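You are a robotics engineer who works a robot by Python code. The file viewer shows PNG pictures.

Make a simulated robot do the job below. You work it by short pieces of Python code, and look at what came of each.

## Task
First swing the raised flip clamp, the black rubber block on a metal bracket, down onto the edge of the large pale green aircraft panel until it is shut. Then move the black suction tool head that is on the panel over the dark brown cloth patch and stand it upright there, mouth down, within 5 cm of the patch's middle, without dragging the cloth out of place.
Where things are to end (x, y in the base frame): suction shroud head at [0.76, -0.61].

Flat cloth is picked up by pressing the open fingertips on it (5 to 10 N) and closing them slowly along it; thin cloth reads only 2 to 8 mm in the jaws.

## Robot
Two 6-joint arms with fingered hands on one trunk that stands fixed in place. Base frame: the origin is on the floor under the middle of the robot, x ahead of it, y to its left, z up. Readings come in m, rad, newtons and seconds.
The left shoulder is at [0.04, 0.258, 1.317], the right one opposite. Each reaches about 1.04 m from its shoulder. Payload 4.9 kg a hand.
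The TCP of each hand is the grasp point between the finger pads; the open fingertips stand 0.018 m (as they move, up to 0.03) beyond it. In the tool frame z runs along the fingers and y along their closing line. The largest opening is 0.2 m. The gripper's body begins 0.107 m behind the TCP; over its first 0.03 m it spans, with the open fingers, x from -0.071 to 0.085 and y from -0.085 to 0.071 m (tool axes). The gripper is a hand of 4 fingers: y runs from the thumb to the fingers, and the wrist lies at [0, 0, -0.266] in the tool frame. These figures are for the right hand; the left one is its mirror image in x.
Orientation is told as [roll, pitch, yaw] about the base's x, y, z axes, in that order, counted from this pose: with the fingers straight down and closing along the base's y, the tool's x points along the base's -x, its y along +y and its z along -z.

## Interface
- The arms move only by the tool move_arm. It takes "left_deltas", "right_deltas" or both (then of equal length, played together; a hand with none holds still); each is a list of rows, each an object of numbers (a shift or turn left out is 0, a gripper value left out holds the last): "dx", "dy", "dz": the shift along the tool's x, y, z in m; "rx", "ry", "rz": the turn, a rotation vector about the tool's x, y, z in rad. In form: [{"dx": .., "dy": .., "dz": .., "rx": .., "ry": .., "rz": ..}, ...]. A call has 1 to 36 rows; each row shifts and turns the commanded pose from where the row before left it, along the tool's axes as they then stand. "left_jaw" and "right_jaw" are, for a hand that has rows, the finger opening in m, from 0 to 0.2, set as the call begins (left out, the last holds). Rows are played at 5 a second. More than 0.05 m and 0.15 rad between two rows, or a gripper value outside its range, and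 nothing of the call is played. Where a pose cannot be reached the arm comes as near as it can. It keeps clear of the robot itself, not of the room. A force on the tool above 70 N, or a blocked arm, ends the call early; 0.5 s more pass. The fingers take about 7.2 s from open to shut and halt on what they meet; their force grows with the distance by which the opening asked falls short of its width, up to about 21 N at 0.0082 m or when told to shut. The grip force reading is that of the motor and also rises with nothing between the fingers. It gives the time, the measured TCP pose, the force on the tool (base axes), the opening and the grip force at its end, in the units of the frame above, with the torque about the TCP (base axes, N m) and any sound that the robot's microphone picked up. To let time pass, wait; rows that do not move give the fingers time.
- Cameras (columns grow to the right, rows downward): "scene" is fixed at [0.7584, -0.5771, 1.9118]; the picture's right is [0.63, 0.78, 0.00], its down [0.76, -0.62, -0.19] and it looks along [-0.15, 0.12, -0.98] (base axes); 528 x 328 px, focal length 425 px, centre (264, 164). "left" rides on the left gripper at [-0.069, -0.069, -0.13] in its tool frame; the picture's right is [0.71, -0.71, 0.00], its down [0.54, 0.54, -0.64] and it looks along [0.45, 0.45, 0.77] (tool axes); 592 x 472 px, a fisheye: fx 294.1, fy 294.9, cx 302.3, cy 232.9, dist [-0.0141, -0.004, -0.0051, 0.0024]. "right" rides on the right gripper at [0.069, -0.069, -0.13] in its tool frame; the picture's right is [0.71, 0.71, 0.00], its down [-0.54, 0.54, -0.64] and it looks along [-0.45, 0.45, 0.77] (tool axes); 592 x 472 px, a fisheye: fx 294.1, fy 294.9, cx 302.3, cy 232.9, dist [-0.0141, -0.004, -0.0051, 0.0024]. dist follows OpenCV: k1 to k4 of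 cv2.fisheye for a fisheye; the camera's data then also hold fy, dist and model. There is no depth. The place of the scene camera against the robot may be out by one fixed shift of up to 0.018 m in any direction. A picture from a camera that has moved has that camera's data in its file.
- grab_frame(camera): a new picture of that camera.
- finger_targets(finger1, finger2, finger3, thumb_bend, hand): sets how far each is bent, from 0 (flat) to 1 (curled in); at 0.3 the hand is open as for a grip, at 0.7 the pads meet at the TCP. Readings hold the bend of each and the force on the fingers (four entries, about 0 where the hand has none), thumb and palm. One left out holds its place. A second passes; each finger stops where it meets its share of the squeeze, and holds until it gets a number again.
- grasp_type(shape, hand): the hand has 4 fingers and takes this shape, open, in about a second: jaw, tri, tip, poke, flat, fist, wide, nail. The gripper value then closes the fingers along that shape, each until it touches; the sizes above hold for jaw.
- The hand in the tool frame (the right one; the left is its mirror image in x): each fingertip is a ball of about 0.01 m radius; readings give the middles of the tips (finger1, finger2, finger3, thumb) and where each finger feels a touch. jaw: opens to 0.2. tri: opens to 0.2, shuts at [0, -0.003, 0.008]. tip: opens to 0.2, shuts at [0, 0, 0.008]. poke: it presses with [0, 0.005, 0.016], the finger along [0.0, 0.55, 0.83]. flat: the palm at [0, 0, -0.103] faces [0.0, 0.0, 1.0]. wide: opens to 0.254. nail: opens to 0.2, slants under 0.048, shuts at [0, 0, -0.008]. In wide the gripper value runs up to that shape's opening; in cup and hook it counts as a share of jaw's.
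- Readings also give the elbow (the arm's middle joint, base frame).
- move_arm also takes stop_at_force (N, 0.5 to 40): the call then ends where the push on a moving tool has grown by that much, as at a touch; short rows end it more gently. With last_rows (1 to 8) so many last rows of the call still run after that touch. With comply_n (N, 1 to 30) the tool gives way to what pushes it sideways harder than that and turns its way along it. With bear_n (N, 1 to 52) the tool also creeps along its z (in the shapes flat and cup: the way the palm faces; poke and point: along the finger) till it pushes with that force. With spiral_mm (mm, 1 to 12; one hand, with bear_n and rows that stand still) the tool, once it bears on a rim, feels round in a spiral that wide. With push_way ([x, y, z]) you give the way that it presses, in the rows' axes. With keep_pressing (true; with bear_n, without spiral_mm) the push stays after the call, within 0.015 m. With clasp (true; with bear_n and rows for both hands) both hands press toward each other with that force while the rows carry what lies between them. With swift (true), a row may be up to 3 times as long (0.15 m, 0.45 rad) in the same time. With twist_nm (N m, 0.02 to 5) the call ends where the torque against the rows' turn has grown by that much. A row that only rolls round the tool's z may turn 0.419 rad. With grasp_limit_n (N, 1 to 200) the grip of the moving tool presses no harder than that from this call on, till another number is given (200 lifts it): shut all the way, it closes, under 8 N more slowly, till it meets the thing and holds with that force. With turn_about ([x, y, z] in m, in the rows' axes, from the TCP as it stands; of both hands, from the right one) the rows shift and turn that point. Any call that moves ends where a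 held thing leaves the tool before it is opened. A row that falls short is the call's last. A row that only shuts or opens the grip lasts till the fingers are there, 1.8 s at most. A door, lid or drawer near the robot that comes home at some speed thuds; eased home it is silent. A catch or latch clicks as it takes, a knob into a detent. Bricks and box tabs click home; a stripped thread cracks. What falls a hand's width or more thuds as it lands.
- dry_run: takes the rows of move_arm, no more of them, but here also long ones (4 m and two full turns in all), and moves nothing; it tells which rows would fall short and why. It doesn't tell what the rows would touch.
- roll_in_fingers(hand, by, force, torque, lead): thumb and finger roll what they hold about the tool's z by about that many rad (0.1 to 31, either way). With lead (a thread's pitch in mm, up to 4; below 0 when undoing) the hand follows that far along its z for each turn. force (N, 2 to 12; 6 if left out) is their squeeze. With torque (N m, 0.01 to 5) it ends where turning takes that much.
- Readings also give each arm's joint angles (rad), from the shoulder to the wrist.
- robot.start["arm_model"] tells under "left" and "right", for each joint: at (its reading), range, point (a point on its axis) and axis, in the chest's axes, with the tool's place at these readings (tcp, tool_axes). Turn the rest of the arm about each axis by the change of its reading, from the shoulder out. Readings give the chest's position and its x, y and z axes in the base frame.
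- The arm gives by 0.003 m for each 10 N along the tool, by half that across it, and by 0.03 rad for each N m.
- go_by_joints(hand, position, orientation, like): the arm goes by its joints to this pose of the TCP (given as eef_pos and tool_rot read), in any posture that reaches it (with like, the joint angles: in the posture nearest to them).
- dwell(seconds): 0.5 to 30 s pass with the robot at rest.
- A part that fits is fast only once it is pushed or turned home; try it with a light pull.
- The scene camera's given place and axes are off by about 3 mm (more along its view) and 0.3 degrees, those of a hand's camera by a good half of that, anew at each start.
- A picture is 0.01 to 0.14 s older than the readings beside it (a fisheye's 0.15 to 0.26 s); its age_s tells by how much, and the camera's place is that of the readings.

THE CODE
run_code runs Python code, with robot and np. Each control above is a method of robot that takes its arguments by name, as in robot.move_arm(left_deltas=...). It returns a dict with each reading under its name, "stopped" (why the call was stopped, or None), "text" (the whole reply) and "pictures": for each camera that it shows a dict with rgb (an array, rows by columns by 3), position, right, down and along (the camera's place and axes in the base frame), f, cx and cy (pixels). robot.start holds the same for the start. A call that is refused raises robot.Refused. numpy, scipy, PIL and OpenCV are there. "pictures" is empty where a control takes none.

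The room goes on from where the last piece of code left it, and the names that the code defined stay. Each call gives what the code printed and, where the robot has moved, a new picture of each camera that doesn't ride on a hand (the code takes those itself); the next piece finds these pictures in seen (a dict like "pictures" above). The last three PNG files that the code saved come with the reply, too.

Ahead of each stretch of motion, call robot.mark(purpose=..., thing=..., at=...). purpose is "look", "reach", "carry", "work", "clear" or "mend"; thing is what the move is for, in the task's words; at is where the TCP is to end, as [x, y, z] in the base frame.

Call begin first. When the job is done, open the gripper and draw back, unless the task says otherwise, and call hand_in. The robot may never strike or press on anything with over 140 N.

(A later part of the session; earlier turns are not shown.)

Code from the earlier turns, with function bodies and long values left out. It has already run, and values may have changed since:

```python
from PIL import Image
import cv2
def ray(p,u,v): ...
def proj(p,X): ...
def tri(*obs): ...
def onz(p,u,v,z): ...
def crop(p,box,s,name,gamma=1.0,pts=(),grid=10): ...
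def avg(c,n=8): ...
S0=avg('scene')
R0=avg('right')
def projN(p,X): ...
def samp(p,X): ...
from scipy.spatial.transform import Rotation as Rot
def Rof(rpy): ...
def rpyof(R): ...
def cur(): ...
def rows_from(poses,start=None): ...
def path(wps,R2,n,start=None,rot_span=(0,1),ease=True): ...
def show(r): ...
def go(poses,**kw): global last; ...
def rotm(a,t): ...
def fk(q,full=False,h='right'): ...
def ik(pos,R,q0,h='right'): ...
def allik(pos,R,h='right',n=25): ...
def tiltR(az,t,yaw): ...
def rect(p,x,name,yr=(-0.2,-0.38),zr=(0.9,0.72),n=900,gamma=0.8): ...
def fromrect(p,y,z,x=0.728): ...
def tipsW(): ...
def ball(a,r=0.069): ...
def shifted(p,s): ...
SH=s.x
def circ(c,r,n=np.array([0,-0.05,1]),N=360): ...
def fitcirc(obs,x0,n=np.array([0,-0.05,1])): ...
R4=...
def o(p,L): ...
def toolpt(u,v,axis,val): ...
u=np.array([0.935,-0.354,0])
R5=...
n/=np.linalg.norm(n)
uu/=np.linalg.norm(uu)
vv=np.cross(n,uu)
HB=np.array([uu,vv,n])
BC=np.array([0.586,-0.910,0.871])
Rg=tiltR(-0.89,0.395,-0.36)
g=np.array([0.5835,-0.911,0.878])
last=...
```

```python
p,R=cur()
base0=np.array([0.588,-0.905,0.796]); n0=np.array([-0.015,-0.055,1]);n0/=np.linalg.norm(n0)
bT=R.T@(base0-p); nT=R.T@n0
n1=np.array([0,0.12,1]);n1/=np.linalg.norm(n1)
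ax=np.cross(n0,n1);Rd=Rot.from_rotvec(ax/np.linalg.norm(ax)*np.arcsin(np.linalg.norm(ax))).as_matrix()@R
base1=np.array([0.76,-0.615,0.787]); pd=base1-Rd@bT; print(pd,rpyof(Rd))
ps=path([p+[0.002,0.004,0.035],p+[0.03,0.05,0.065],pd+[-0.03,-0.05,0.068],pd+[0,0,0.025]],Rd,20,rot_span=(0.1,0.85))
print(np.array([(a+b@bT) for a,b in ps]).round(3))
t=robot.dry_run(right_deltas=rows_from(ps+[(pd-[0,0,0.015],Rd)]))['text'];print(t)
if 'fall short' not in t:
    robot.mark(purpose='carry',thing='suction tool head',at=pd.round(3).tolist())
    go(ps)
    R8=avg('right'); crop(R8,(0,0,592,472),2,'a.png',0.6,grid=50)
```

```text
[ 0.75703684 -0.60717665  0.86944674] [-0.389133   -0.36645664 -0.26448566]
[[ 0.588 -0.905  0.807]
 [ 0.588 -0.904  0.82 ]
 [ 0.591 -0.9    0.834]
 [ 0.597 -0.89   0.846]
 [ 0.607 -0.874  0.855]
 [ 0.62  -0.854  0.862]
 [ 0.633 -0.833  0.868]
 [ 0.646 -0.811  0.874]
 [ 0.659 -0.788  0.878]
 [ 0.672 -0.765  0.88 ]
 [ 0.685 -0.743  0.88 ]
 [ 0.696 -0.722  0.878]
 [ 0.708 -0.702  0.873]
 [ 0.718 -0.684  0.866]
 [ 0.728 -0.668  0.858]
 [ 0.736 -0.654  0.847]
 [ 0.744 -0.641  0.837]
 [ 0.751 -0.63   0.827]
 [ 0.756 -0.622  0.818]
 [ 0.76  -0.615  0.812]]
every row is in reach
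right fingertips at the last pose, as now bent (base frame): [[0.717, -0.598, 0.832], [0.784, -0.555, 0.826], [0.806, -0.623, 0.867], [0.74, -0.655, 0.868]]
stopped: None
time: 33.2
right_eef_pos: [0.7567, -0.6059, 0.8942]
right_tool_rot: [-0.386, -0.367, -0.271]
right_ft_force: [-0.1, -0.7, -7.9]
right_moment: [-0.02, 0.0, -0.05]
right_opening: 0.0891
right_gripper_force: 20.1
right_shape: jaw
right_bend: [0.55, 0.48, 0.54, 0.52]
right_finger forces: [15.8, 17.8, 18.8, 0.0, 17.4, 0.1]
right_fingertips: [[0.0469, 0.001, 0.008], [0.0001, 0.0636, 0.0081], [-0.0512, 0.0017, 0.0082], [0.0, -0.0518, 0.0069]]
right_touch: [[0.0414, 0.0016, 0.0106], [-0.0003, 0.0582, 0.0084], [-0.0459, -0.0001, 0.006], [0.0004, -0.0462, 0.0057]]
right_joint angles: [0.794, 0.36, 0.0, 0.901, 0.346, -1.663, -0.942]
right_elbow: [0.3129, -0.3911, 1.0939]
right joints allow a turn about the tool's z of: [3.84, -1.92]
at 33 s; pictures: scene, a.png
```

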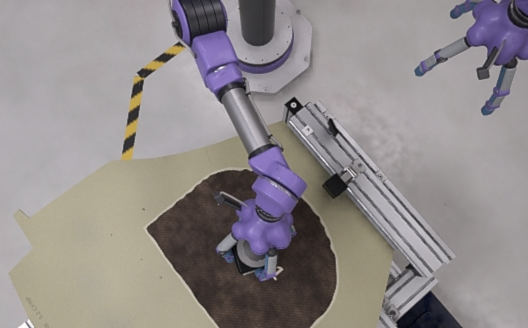

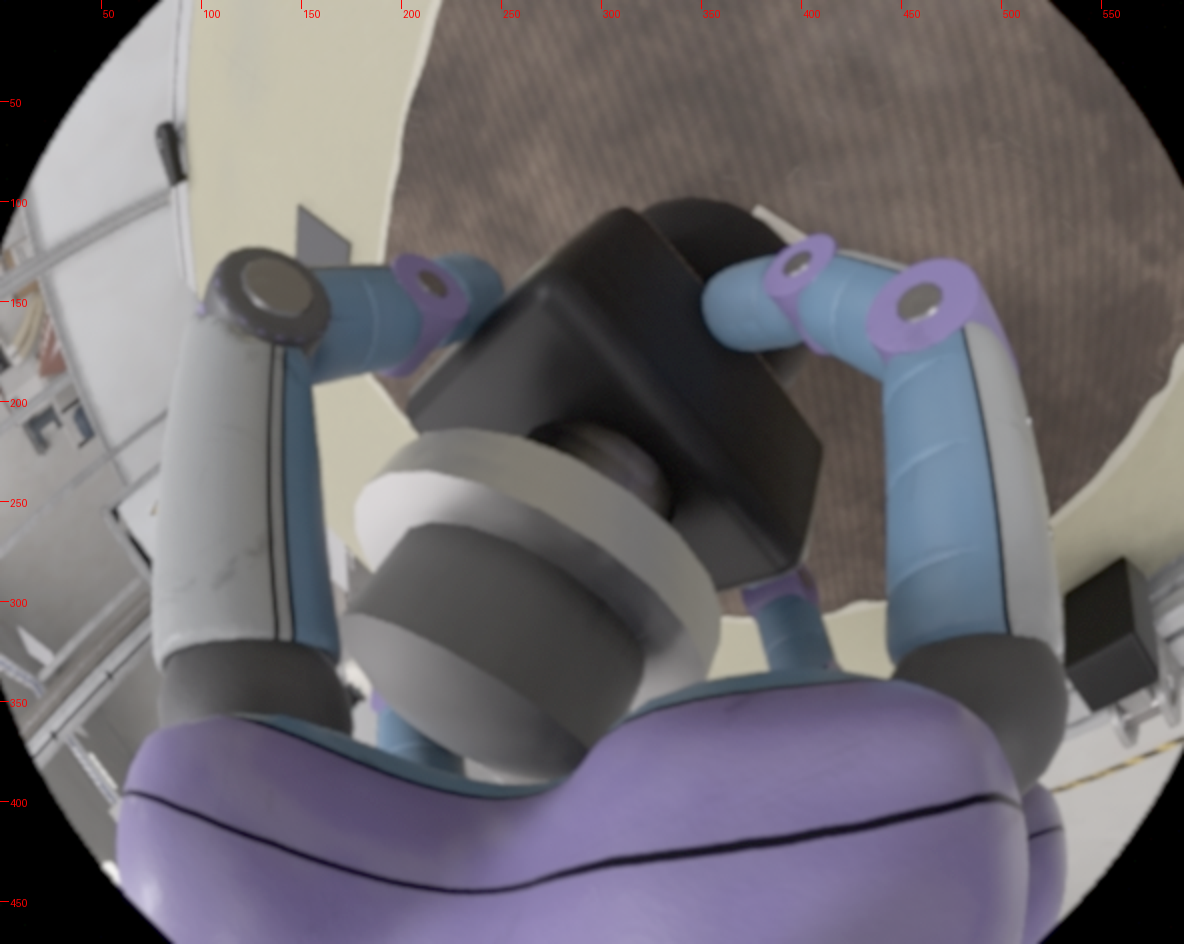

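```python
p,R=cur()
zs=np.cumsum([0.005,0.005,0.005,0.003]+[0.002]*11)
go([(p-[0,0,z],R) for z in zs],stop_at_force=8)
R9=avg('right'); crop(R9,(0,0,592,472),2,'a.png',0.6,grid=50)
p,R=cur();print(p+R@bT,R@nT)
```

```text
stopped: stopped in row 11 (right hand): the force on the tool changed by as much as was asked; the commanded pose now lies on the row's line, as far along as the tool got
time: 35.9
right_eef_pos: [0.7575, -0.6066, 0.8711]
right_tool_rot: [-0.381, -0.367, -0.273]
right_ft_force: [0.8, -0.6, -5.4]
right_moment: [0.07, -0.04, -0.06]
right_opening: 0.0892
right_gripper_force: 20.8
right_shape: jaw
right_bend: [0.55, 0.48, 0.54, 0.52]
right_finger forces: [17.2, 18.9, 18.8, 0.0, 18.3, 0.1]
right_fingertips: [[0.047, -0.0001, 0.0078], [0.001, 0.0644, 0.0086], [-0.0512, 0.0017, 0.0082], [0.0, -0.0518, 0.0069]]
right_touch: [[0.0407, -0.0003, 0.0097], [0.0016, 0.0581, 0.0092], [-0.0447, 0.0008, 0.0048], [-0.0003, -0.0458, 0.0054]]
right_joint angles: [0.792, 0.353, 0.0, 0.846, 0.311, -1.592, -0.956]
right_elbow: [0.3153, -0.387, 1.097]
right joints allow a turn about the tool's z of: [3.84, -1.92]
stopped in row 11 (right hand): the force on the tool changed by as much as was asked; the commanded pose now lies on the row's line, as far along as the tool got
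[ 0.76063043 -0.61384865  0.78860692] [-0.00187566  0.11202314  0.99370383]
at 36 s; pictures: scene, a.png
```

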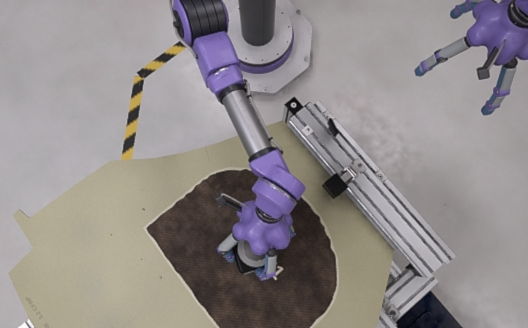

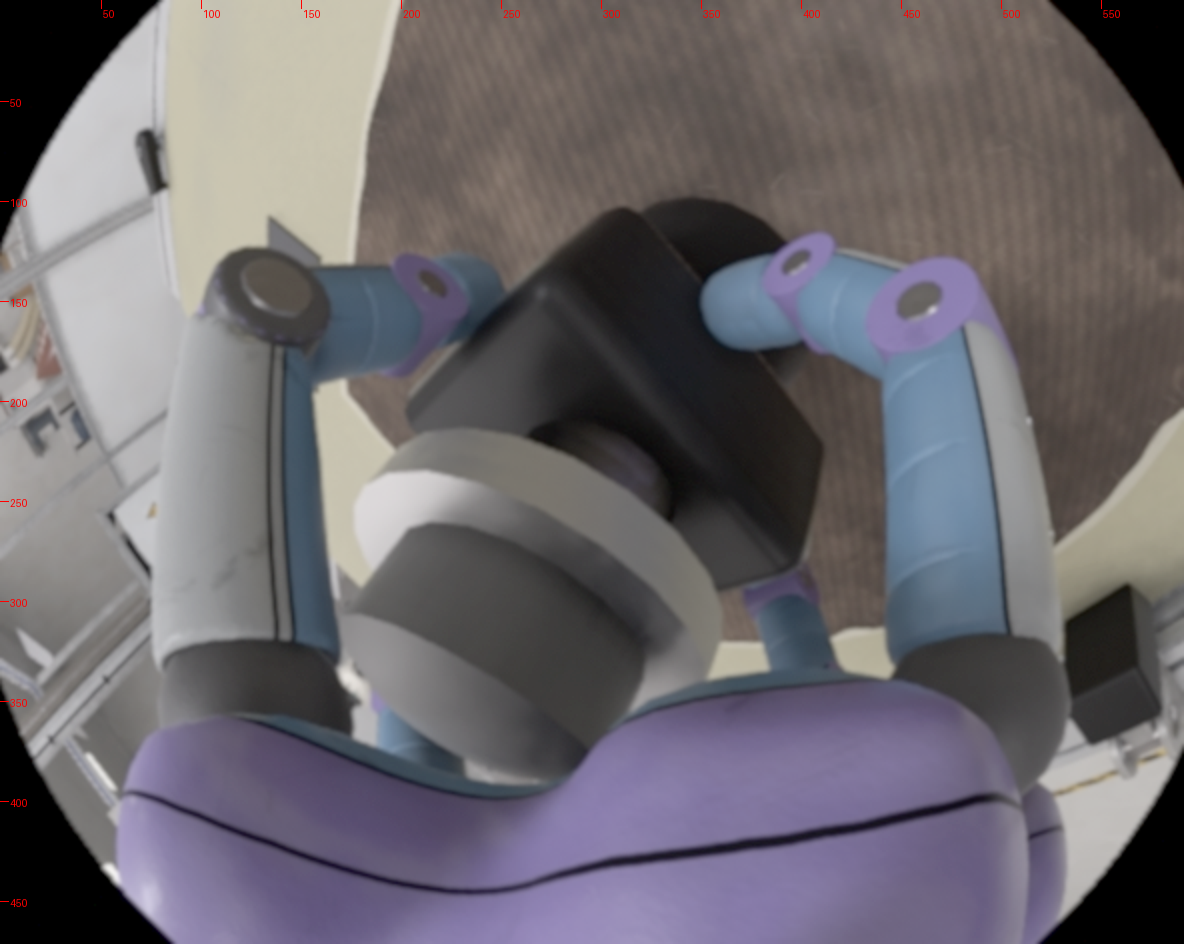

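```python
p,R=cur()
robot.mark(purpose='clear',thing='suction tool head',at=(p-[0,0,0.0015]).round(3).tolist())
go([(p-[0,0,0.0015],R)]*9,right_jaw=0.14)
R10=avg('right'); crop(R10,(0,0,592,472),2,'a.png',0.6,grid=50);print(tipsW())
```

```text
stopped: None
time: 37.8
right_eef_pos: [0.7575, -0.6068, 0.8687]
right_tool_rot: [-0.385, -0.371, -0.271]
right_ft_force: [-0.3, -0.2, -0.2]
right_mean force: [0.22, -0.41, 0.17]
right_moment: [0.01, 0.01, 0.04]
right_opening: 0.1413
right_gripper_force: 0.0
right_shape: jaw
right_bend: [0.42, 0.42, 0.42, 0.42]
right_finger forces: [0.0, 0.1, 0.0, 0.0, 0.0, 0.0]
right_fingertips: [[0.0792, -0.0004, 0.0085], [0.0003, 0.0799, 0.0083], [-0.0795, 0.001, 0.008], [-0.0004, -0.0807, 0.0078]]
right_joint angles: [0.791, 0.353, 0.0, 0.841, 0.304, -1.583, -0.96]
right_elbow: [0.3153, -0.387, 1.097]
right joints allow a turn about the tool's z of: [3.84, -1.92]
[[ 0.6881 -0.5912  0.8328]
 [ 0.7894 -0.542   0.8335]
 [ 0.8311 -0.6294  0.8903]
 [ 0.729  -0.6795  0.8904]]
at 38 s; pictures: scene, a.png
```

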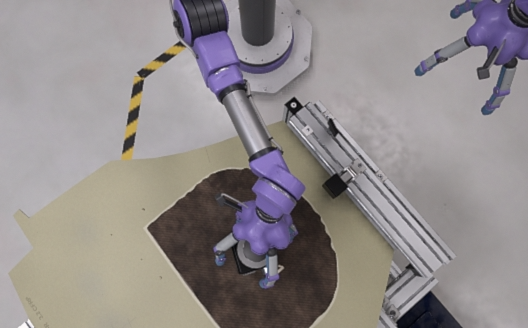

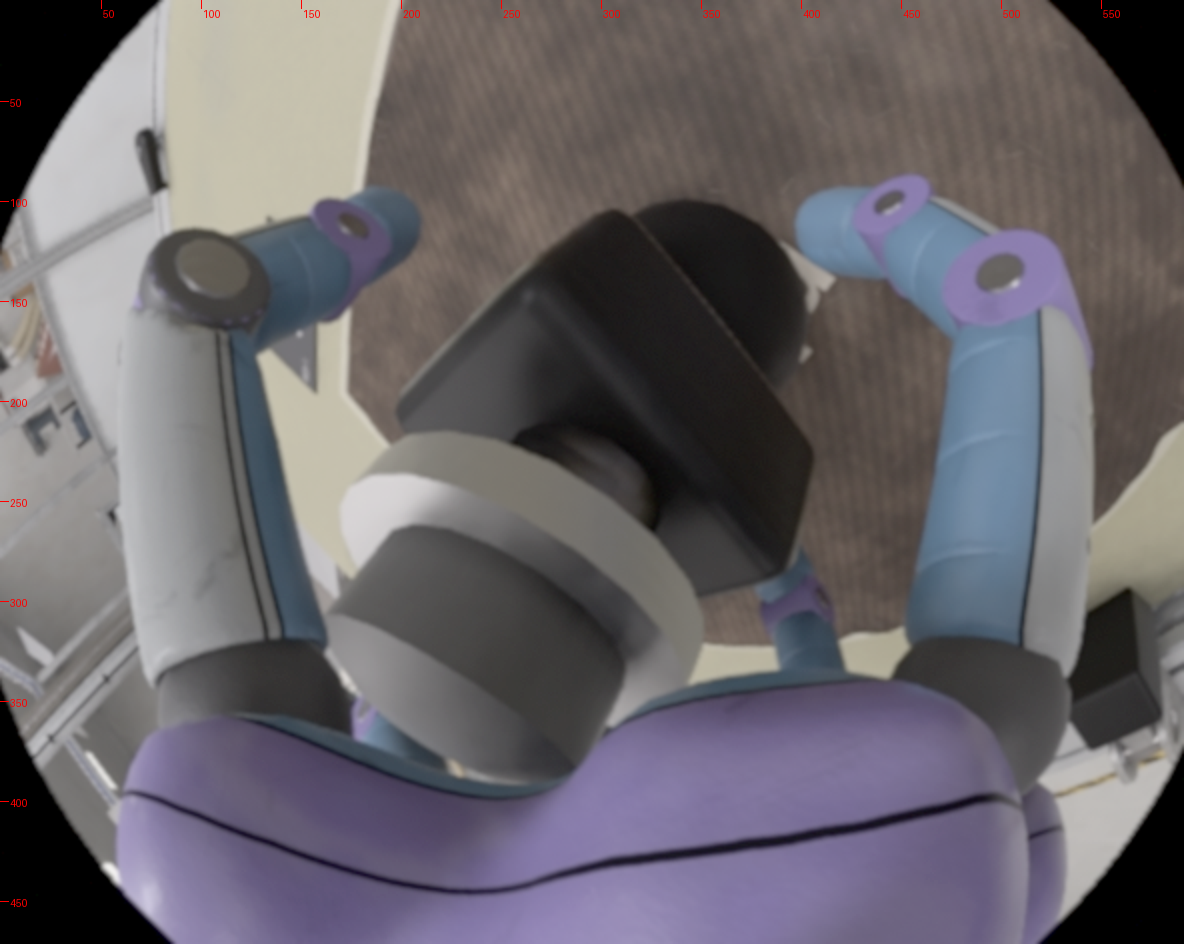

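```python
p,R=cur()
end=np.array([0.66,-0.54,1.07])
ps=path([p+[0.001,0.004,0.05],p+[-0.004,0.012,0.11],p+[-0.04,0.035,0.17],end],R,12)
t=robot.dry_run(right_deltas=rows_from(ps))['text'];print(t)
if 'fall short' not in t:
    robot.mark(purpose='clear',thing='suction tool head',at=end.tolist())
    go(ps,right_jaw=0.2)
    R11=avg('right'); crop(R11,(0,0,592,472),2,'a.png',0.6,grid=50)
    S5=shifted(avg('scene'),SH); crop(S5,(130,140,400,328),5,'b.png',0.7,grid=20,pts=[(0.76,-0.61,0.787),(0.76,-0.61,0.95)])
    Image.fromarray(np.clip(np.abs(S5['rgb'].astype(int)-S0['rgb'])*3,0,255).astype('u1')).resize((1056,656)).save('c.png')
```

```text
every row is in reach
right fingertips at the last pose, as now bent (base frame): [[0.591, -0.523, 1.035], [0.693, -0.474, 1.035], [0.734, -0.562, 1.092], [0.632, -0.611, 1.091]]
stopped: None
time: 40.8
right_eef_pos: [0.6608, -0.5383, 1.0713]
right_tool_rot: [-0.394, -0.375, -0.263]
right_ft_force: [0.8, 0.4, -0.6]
right_moment: [-0.02, 0.02, -0.04]
right_opening: 0.199
right_gripper_force: 0.1
right_shape: jaw
right_bend: [0.3, 0.3, 0.3, 0.29]
right_finger forces: [0.0, 0.1, 0.0, 0.0, 0.0, 0.1]
right_fingertips: [[0.1098, -0.0002, 0.0085], [-0.0002, 0.1095, 0.0082], [-0.109, 0.0003, 0.0074], [0.0007, -0.1096, 0.0078]]
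right_joint angles: [0.661, 0.415, 0.0, 1.604, 0.942, -2.571, -0.452]
right_elbow: [0.2741, -0.411, 1.069]
right joints allow a turn about the tool's z of: [3.316, -2.443]
at 41 s; pictures: scene, a.png, b.png, c.png
```

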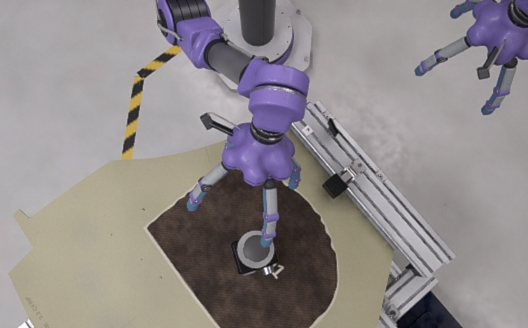

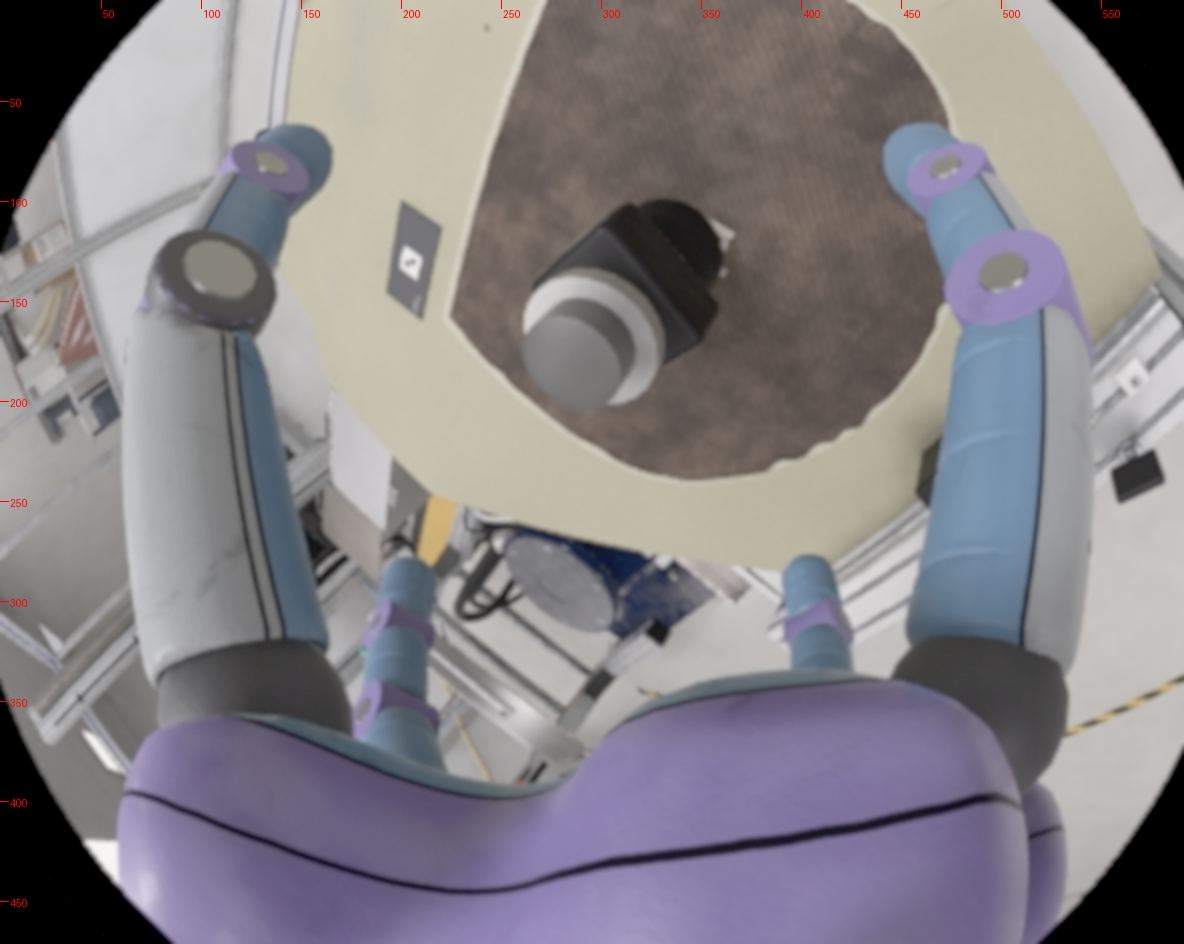

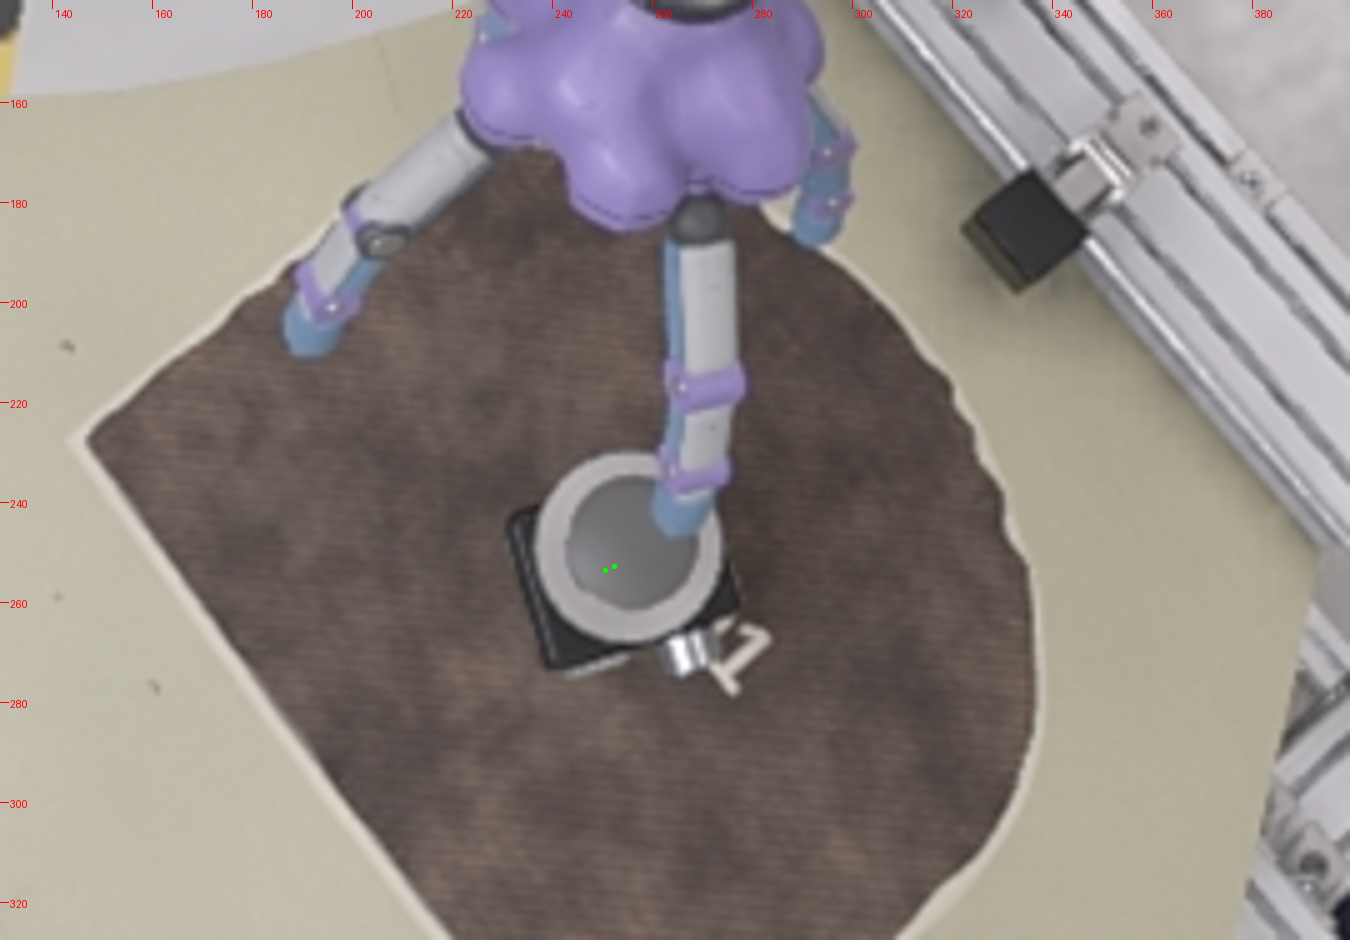

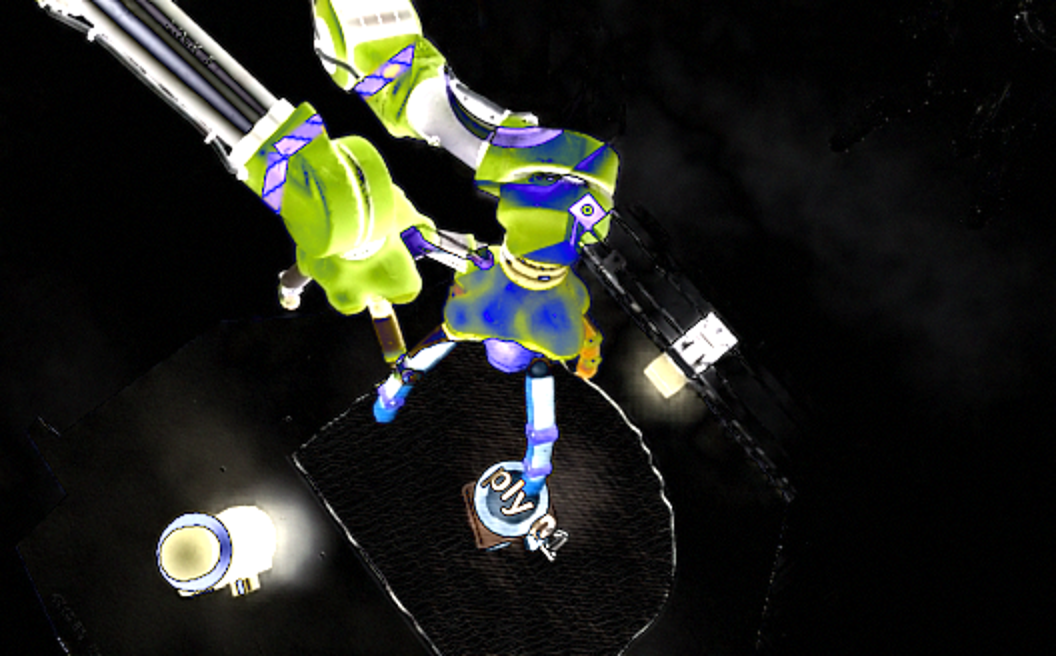

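```python
robot.dwell(seconds=2)
R12=avg('right')
print('base',fitcirc(o(R11,[(320,101),(333,99),(350,106),(360,122),(358,140)])+o(R10,[(320,105),(345,99.5),(375,110),(402,150),(398,183)]),[.76,-.61,.79,.045],n=np.array([0,.11,1])))
print('ring',onz(S5,255.3,249,0.93))
gr=lambda p,b:cv2.cvtColor(p['rgb'],cv2.COLOR_RGB2GRAY)[b[1]:b[3],b[0]:b[2]].astype('f4')
print('head shift px',cv2.phaseCorrelate(gr(R11,(250,90,378,218)),gr(R12,(250,90,378,218))))
print('cloth shift px',cv2.phaseCorrelate(gr(S0,(140,215,220,295)),gr(S5,(140,215,220,295))))
```

```text
base (array([ 0.7496, -0.613 ,  0.8028,  0.0411]), array([ 0.0013,  0.0009,  0.0009,  0.0001, -0.0002, -0.0016, -0.0006,
       -0.0006, -0.0008,  0.0005]))
ring [ 0.7584 -0.5957  0.93  ]
head shift px ((0.6717658755902463, 0.9282135480847771), 0.9053739558439702)
cloth shift px ((0.38776913330595164, -0.14595265242898137), 0.936212323307991)
at 43 s; pictures: scene
```

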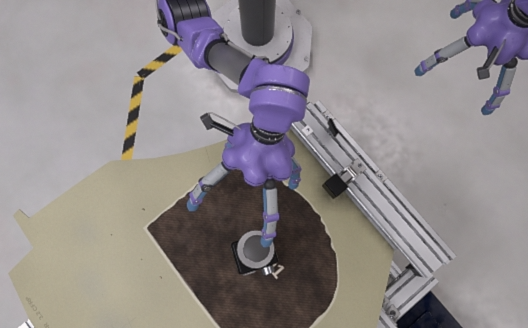

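```python
S6=avg('scene')
print('head',cv2.phaseCorrelate(gr(S5,(226,249,274,281)),gr(S6,(226,249,274,281))))
print('cloth',cv2.phaseCorrelate(gr(S5,(140,215,220,295)),gr(S6,(140,215,220,295))))
print('hand cam background',cv2.phaseCorrelate(gr(R11,(230,260,358,324)),gr(R12,(230,260,358,324))))
Image.fromarray(np.clip(np.abs(S5['rgb'].astype(int)-S6['rgb'])*6,0,255).astype('u1')).resize((1056,656)).save('c.png')
```

```text
head ((-0.016404128839166532, 0.012864173647013644), 0.9907175399518261)
cloth ((0.011918968208803449, -0.02527320492810503), 0.9991460763663054)
hand cam background ((-0.03592403826851864, 1.419292608417031), 1.0152265303768218)
at 43 s; pictures: c.png
```

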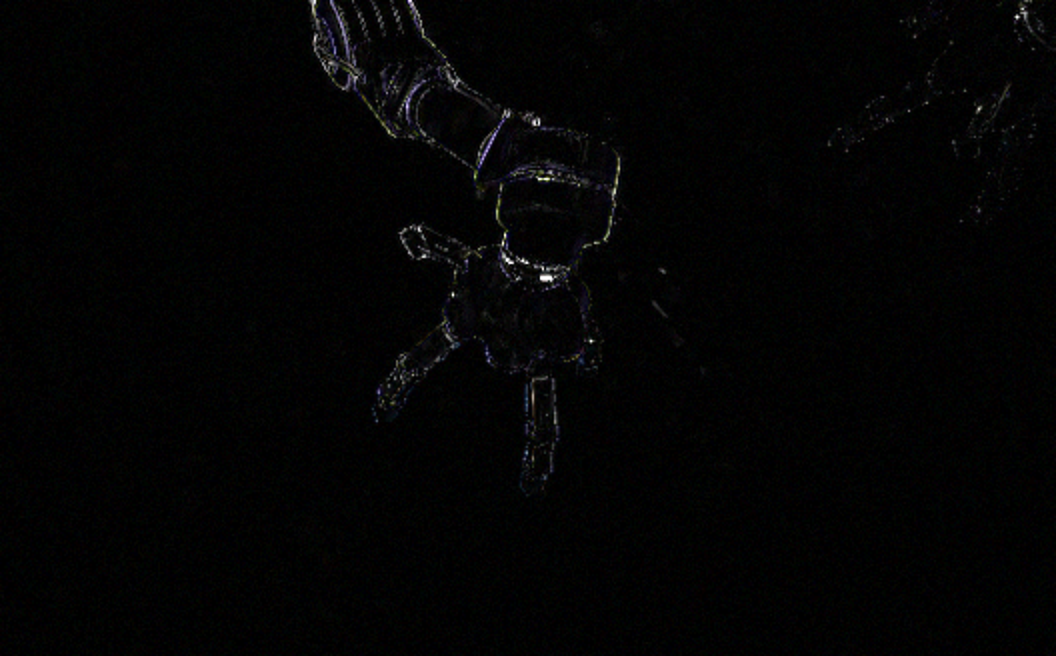

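Request:
hand_in()

```text
Handed in.
```

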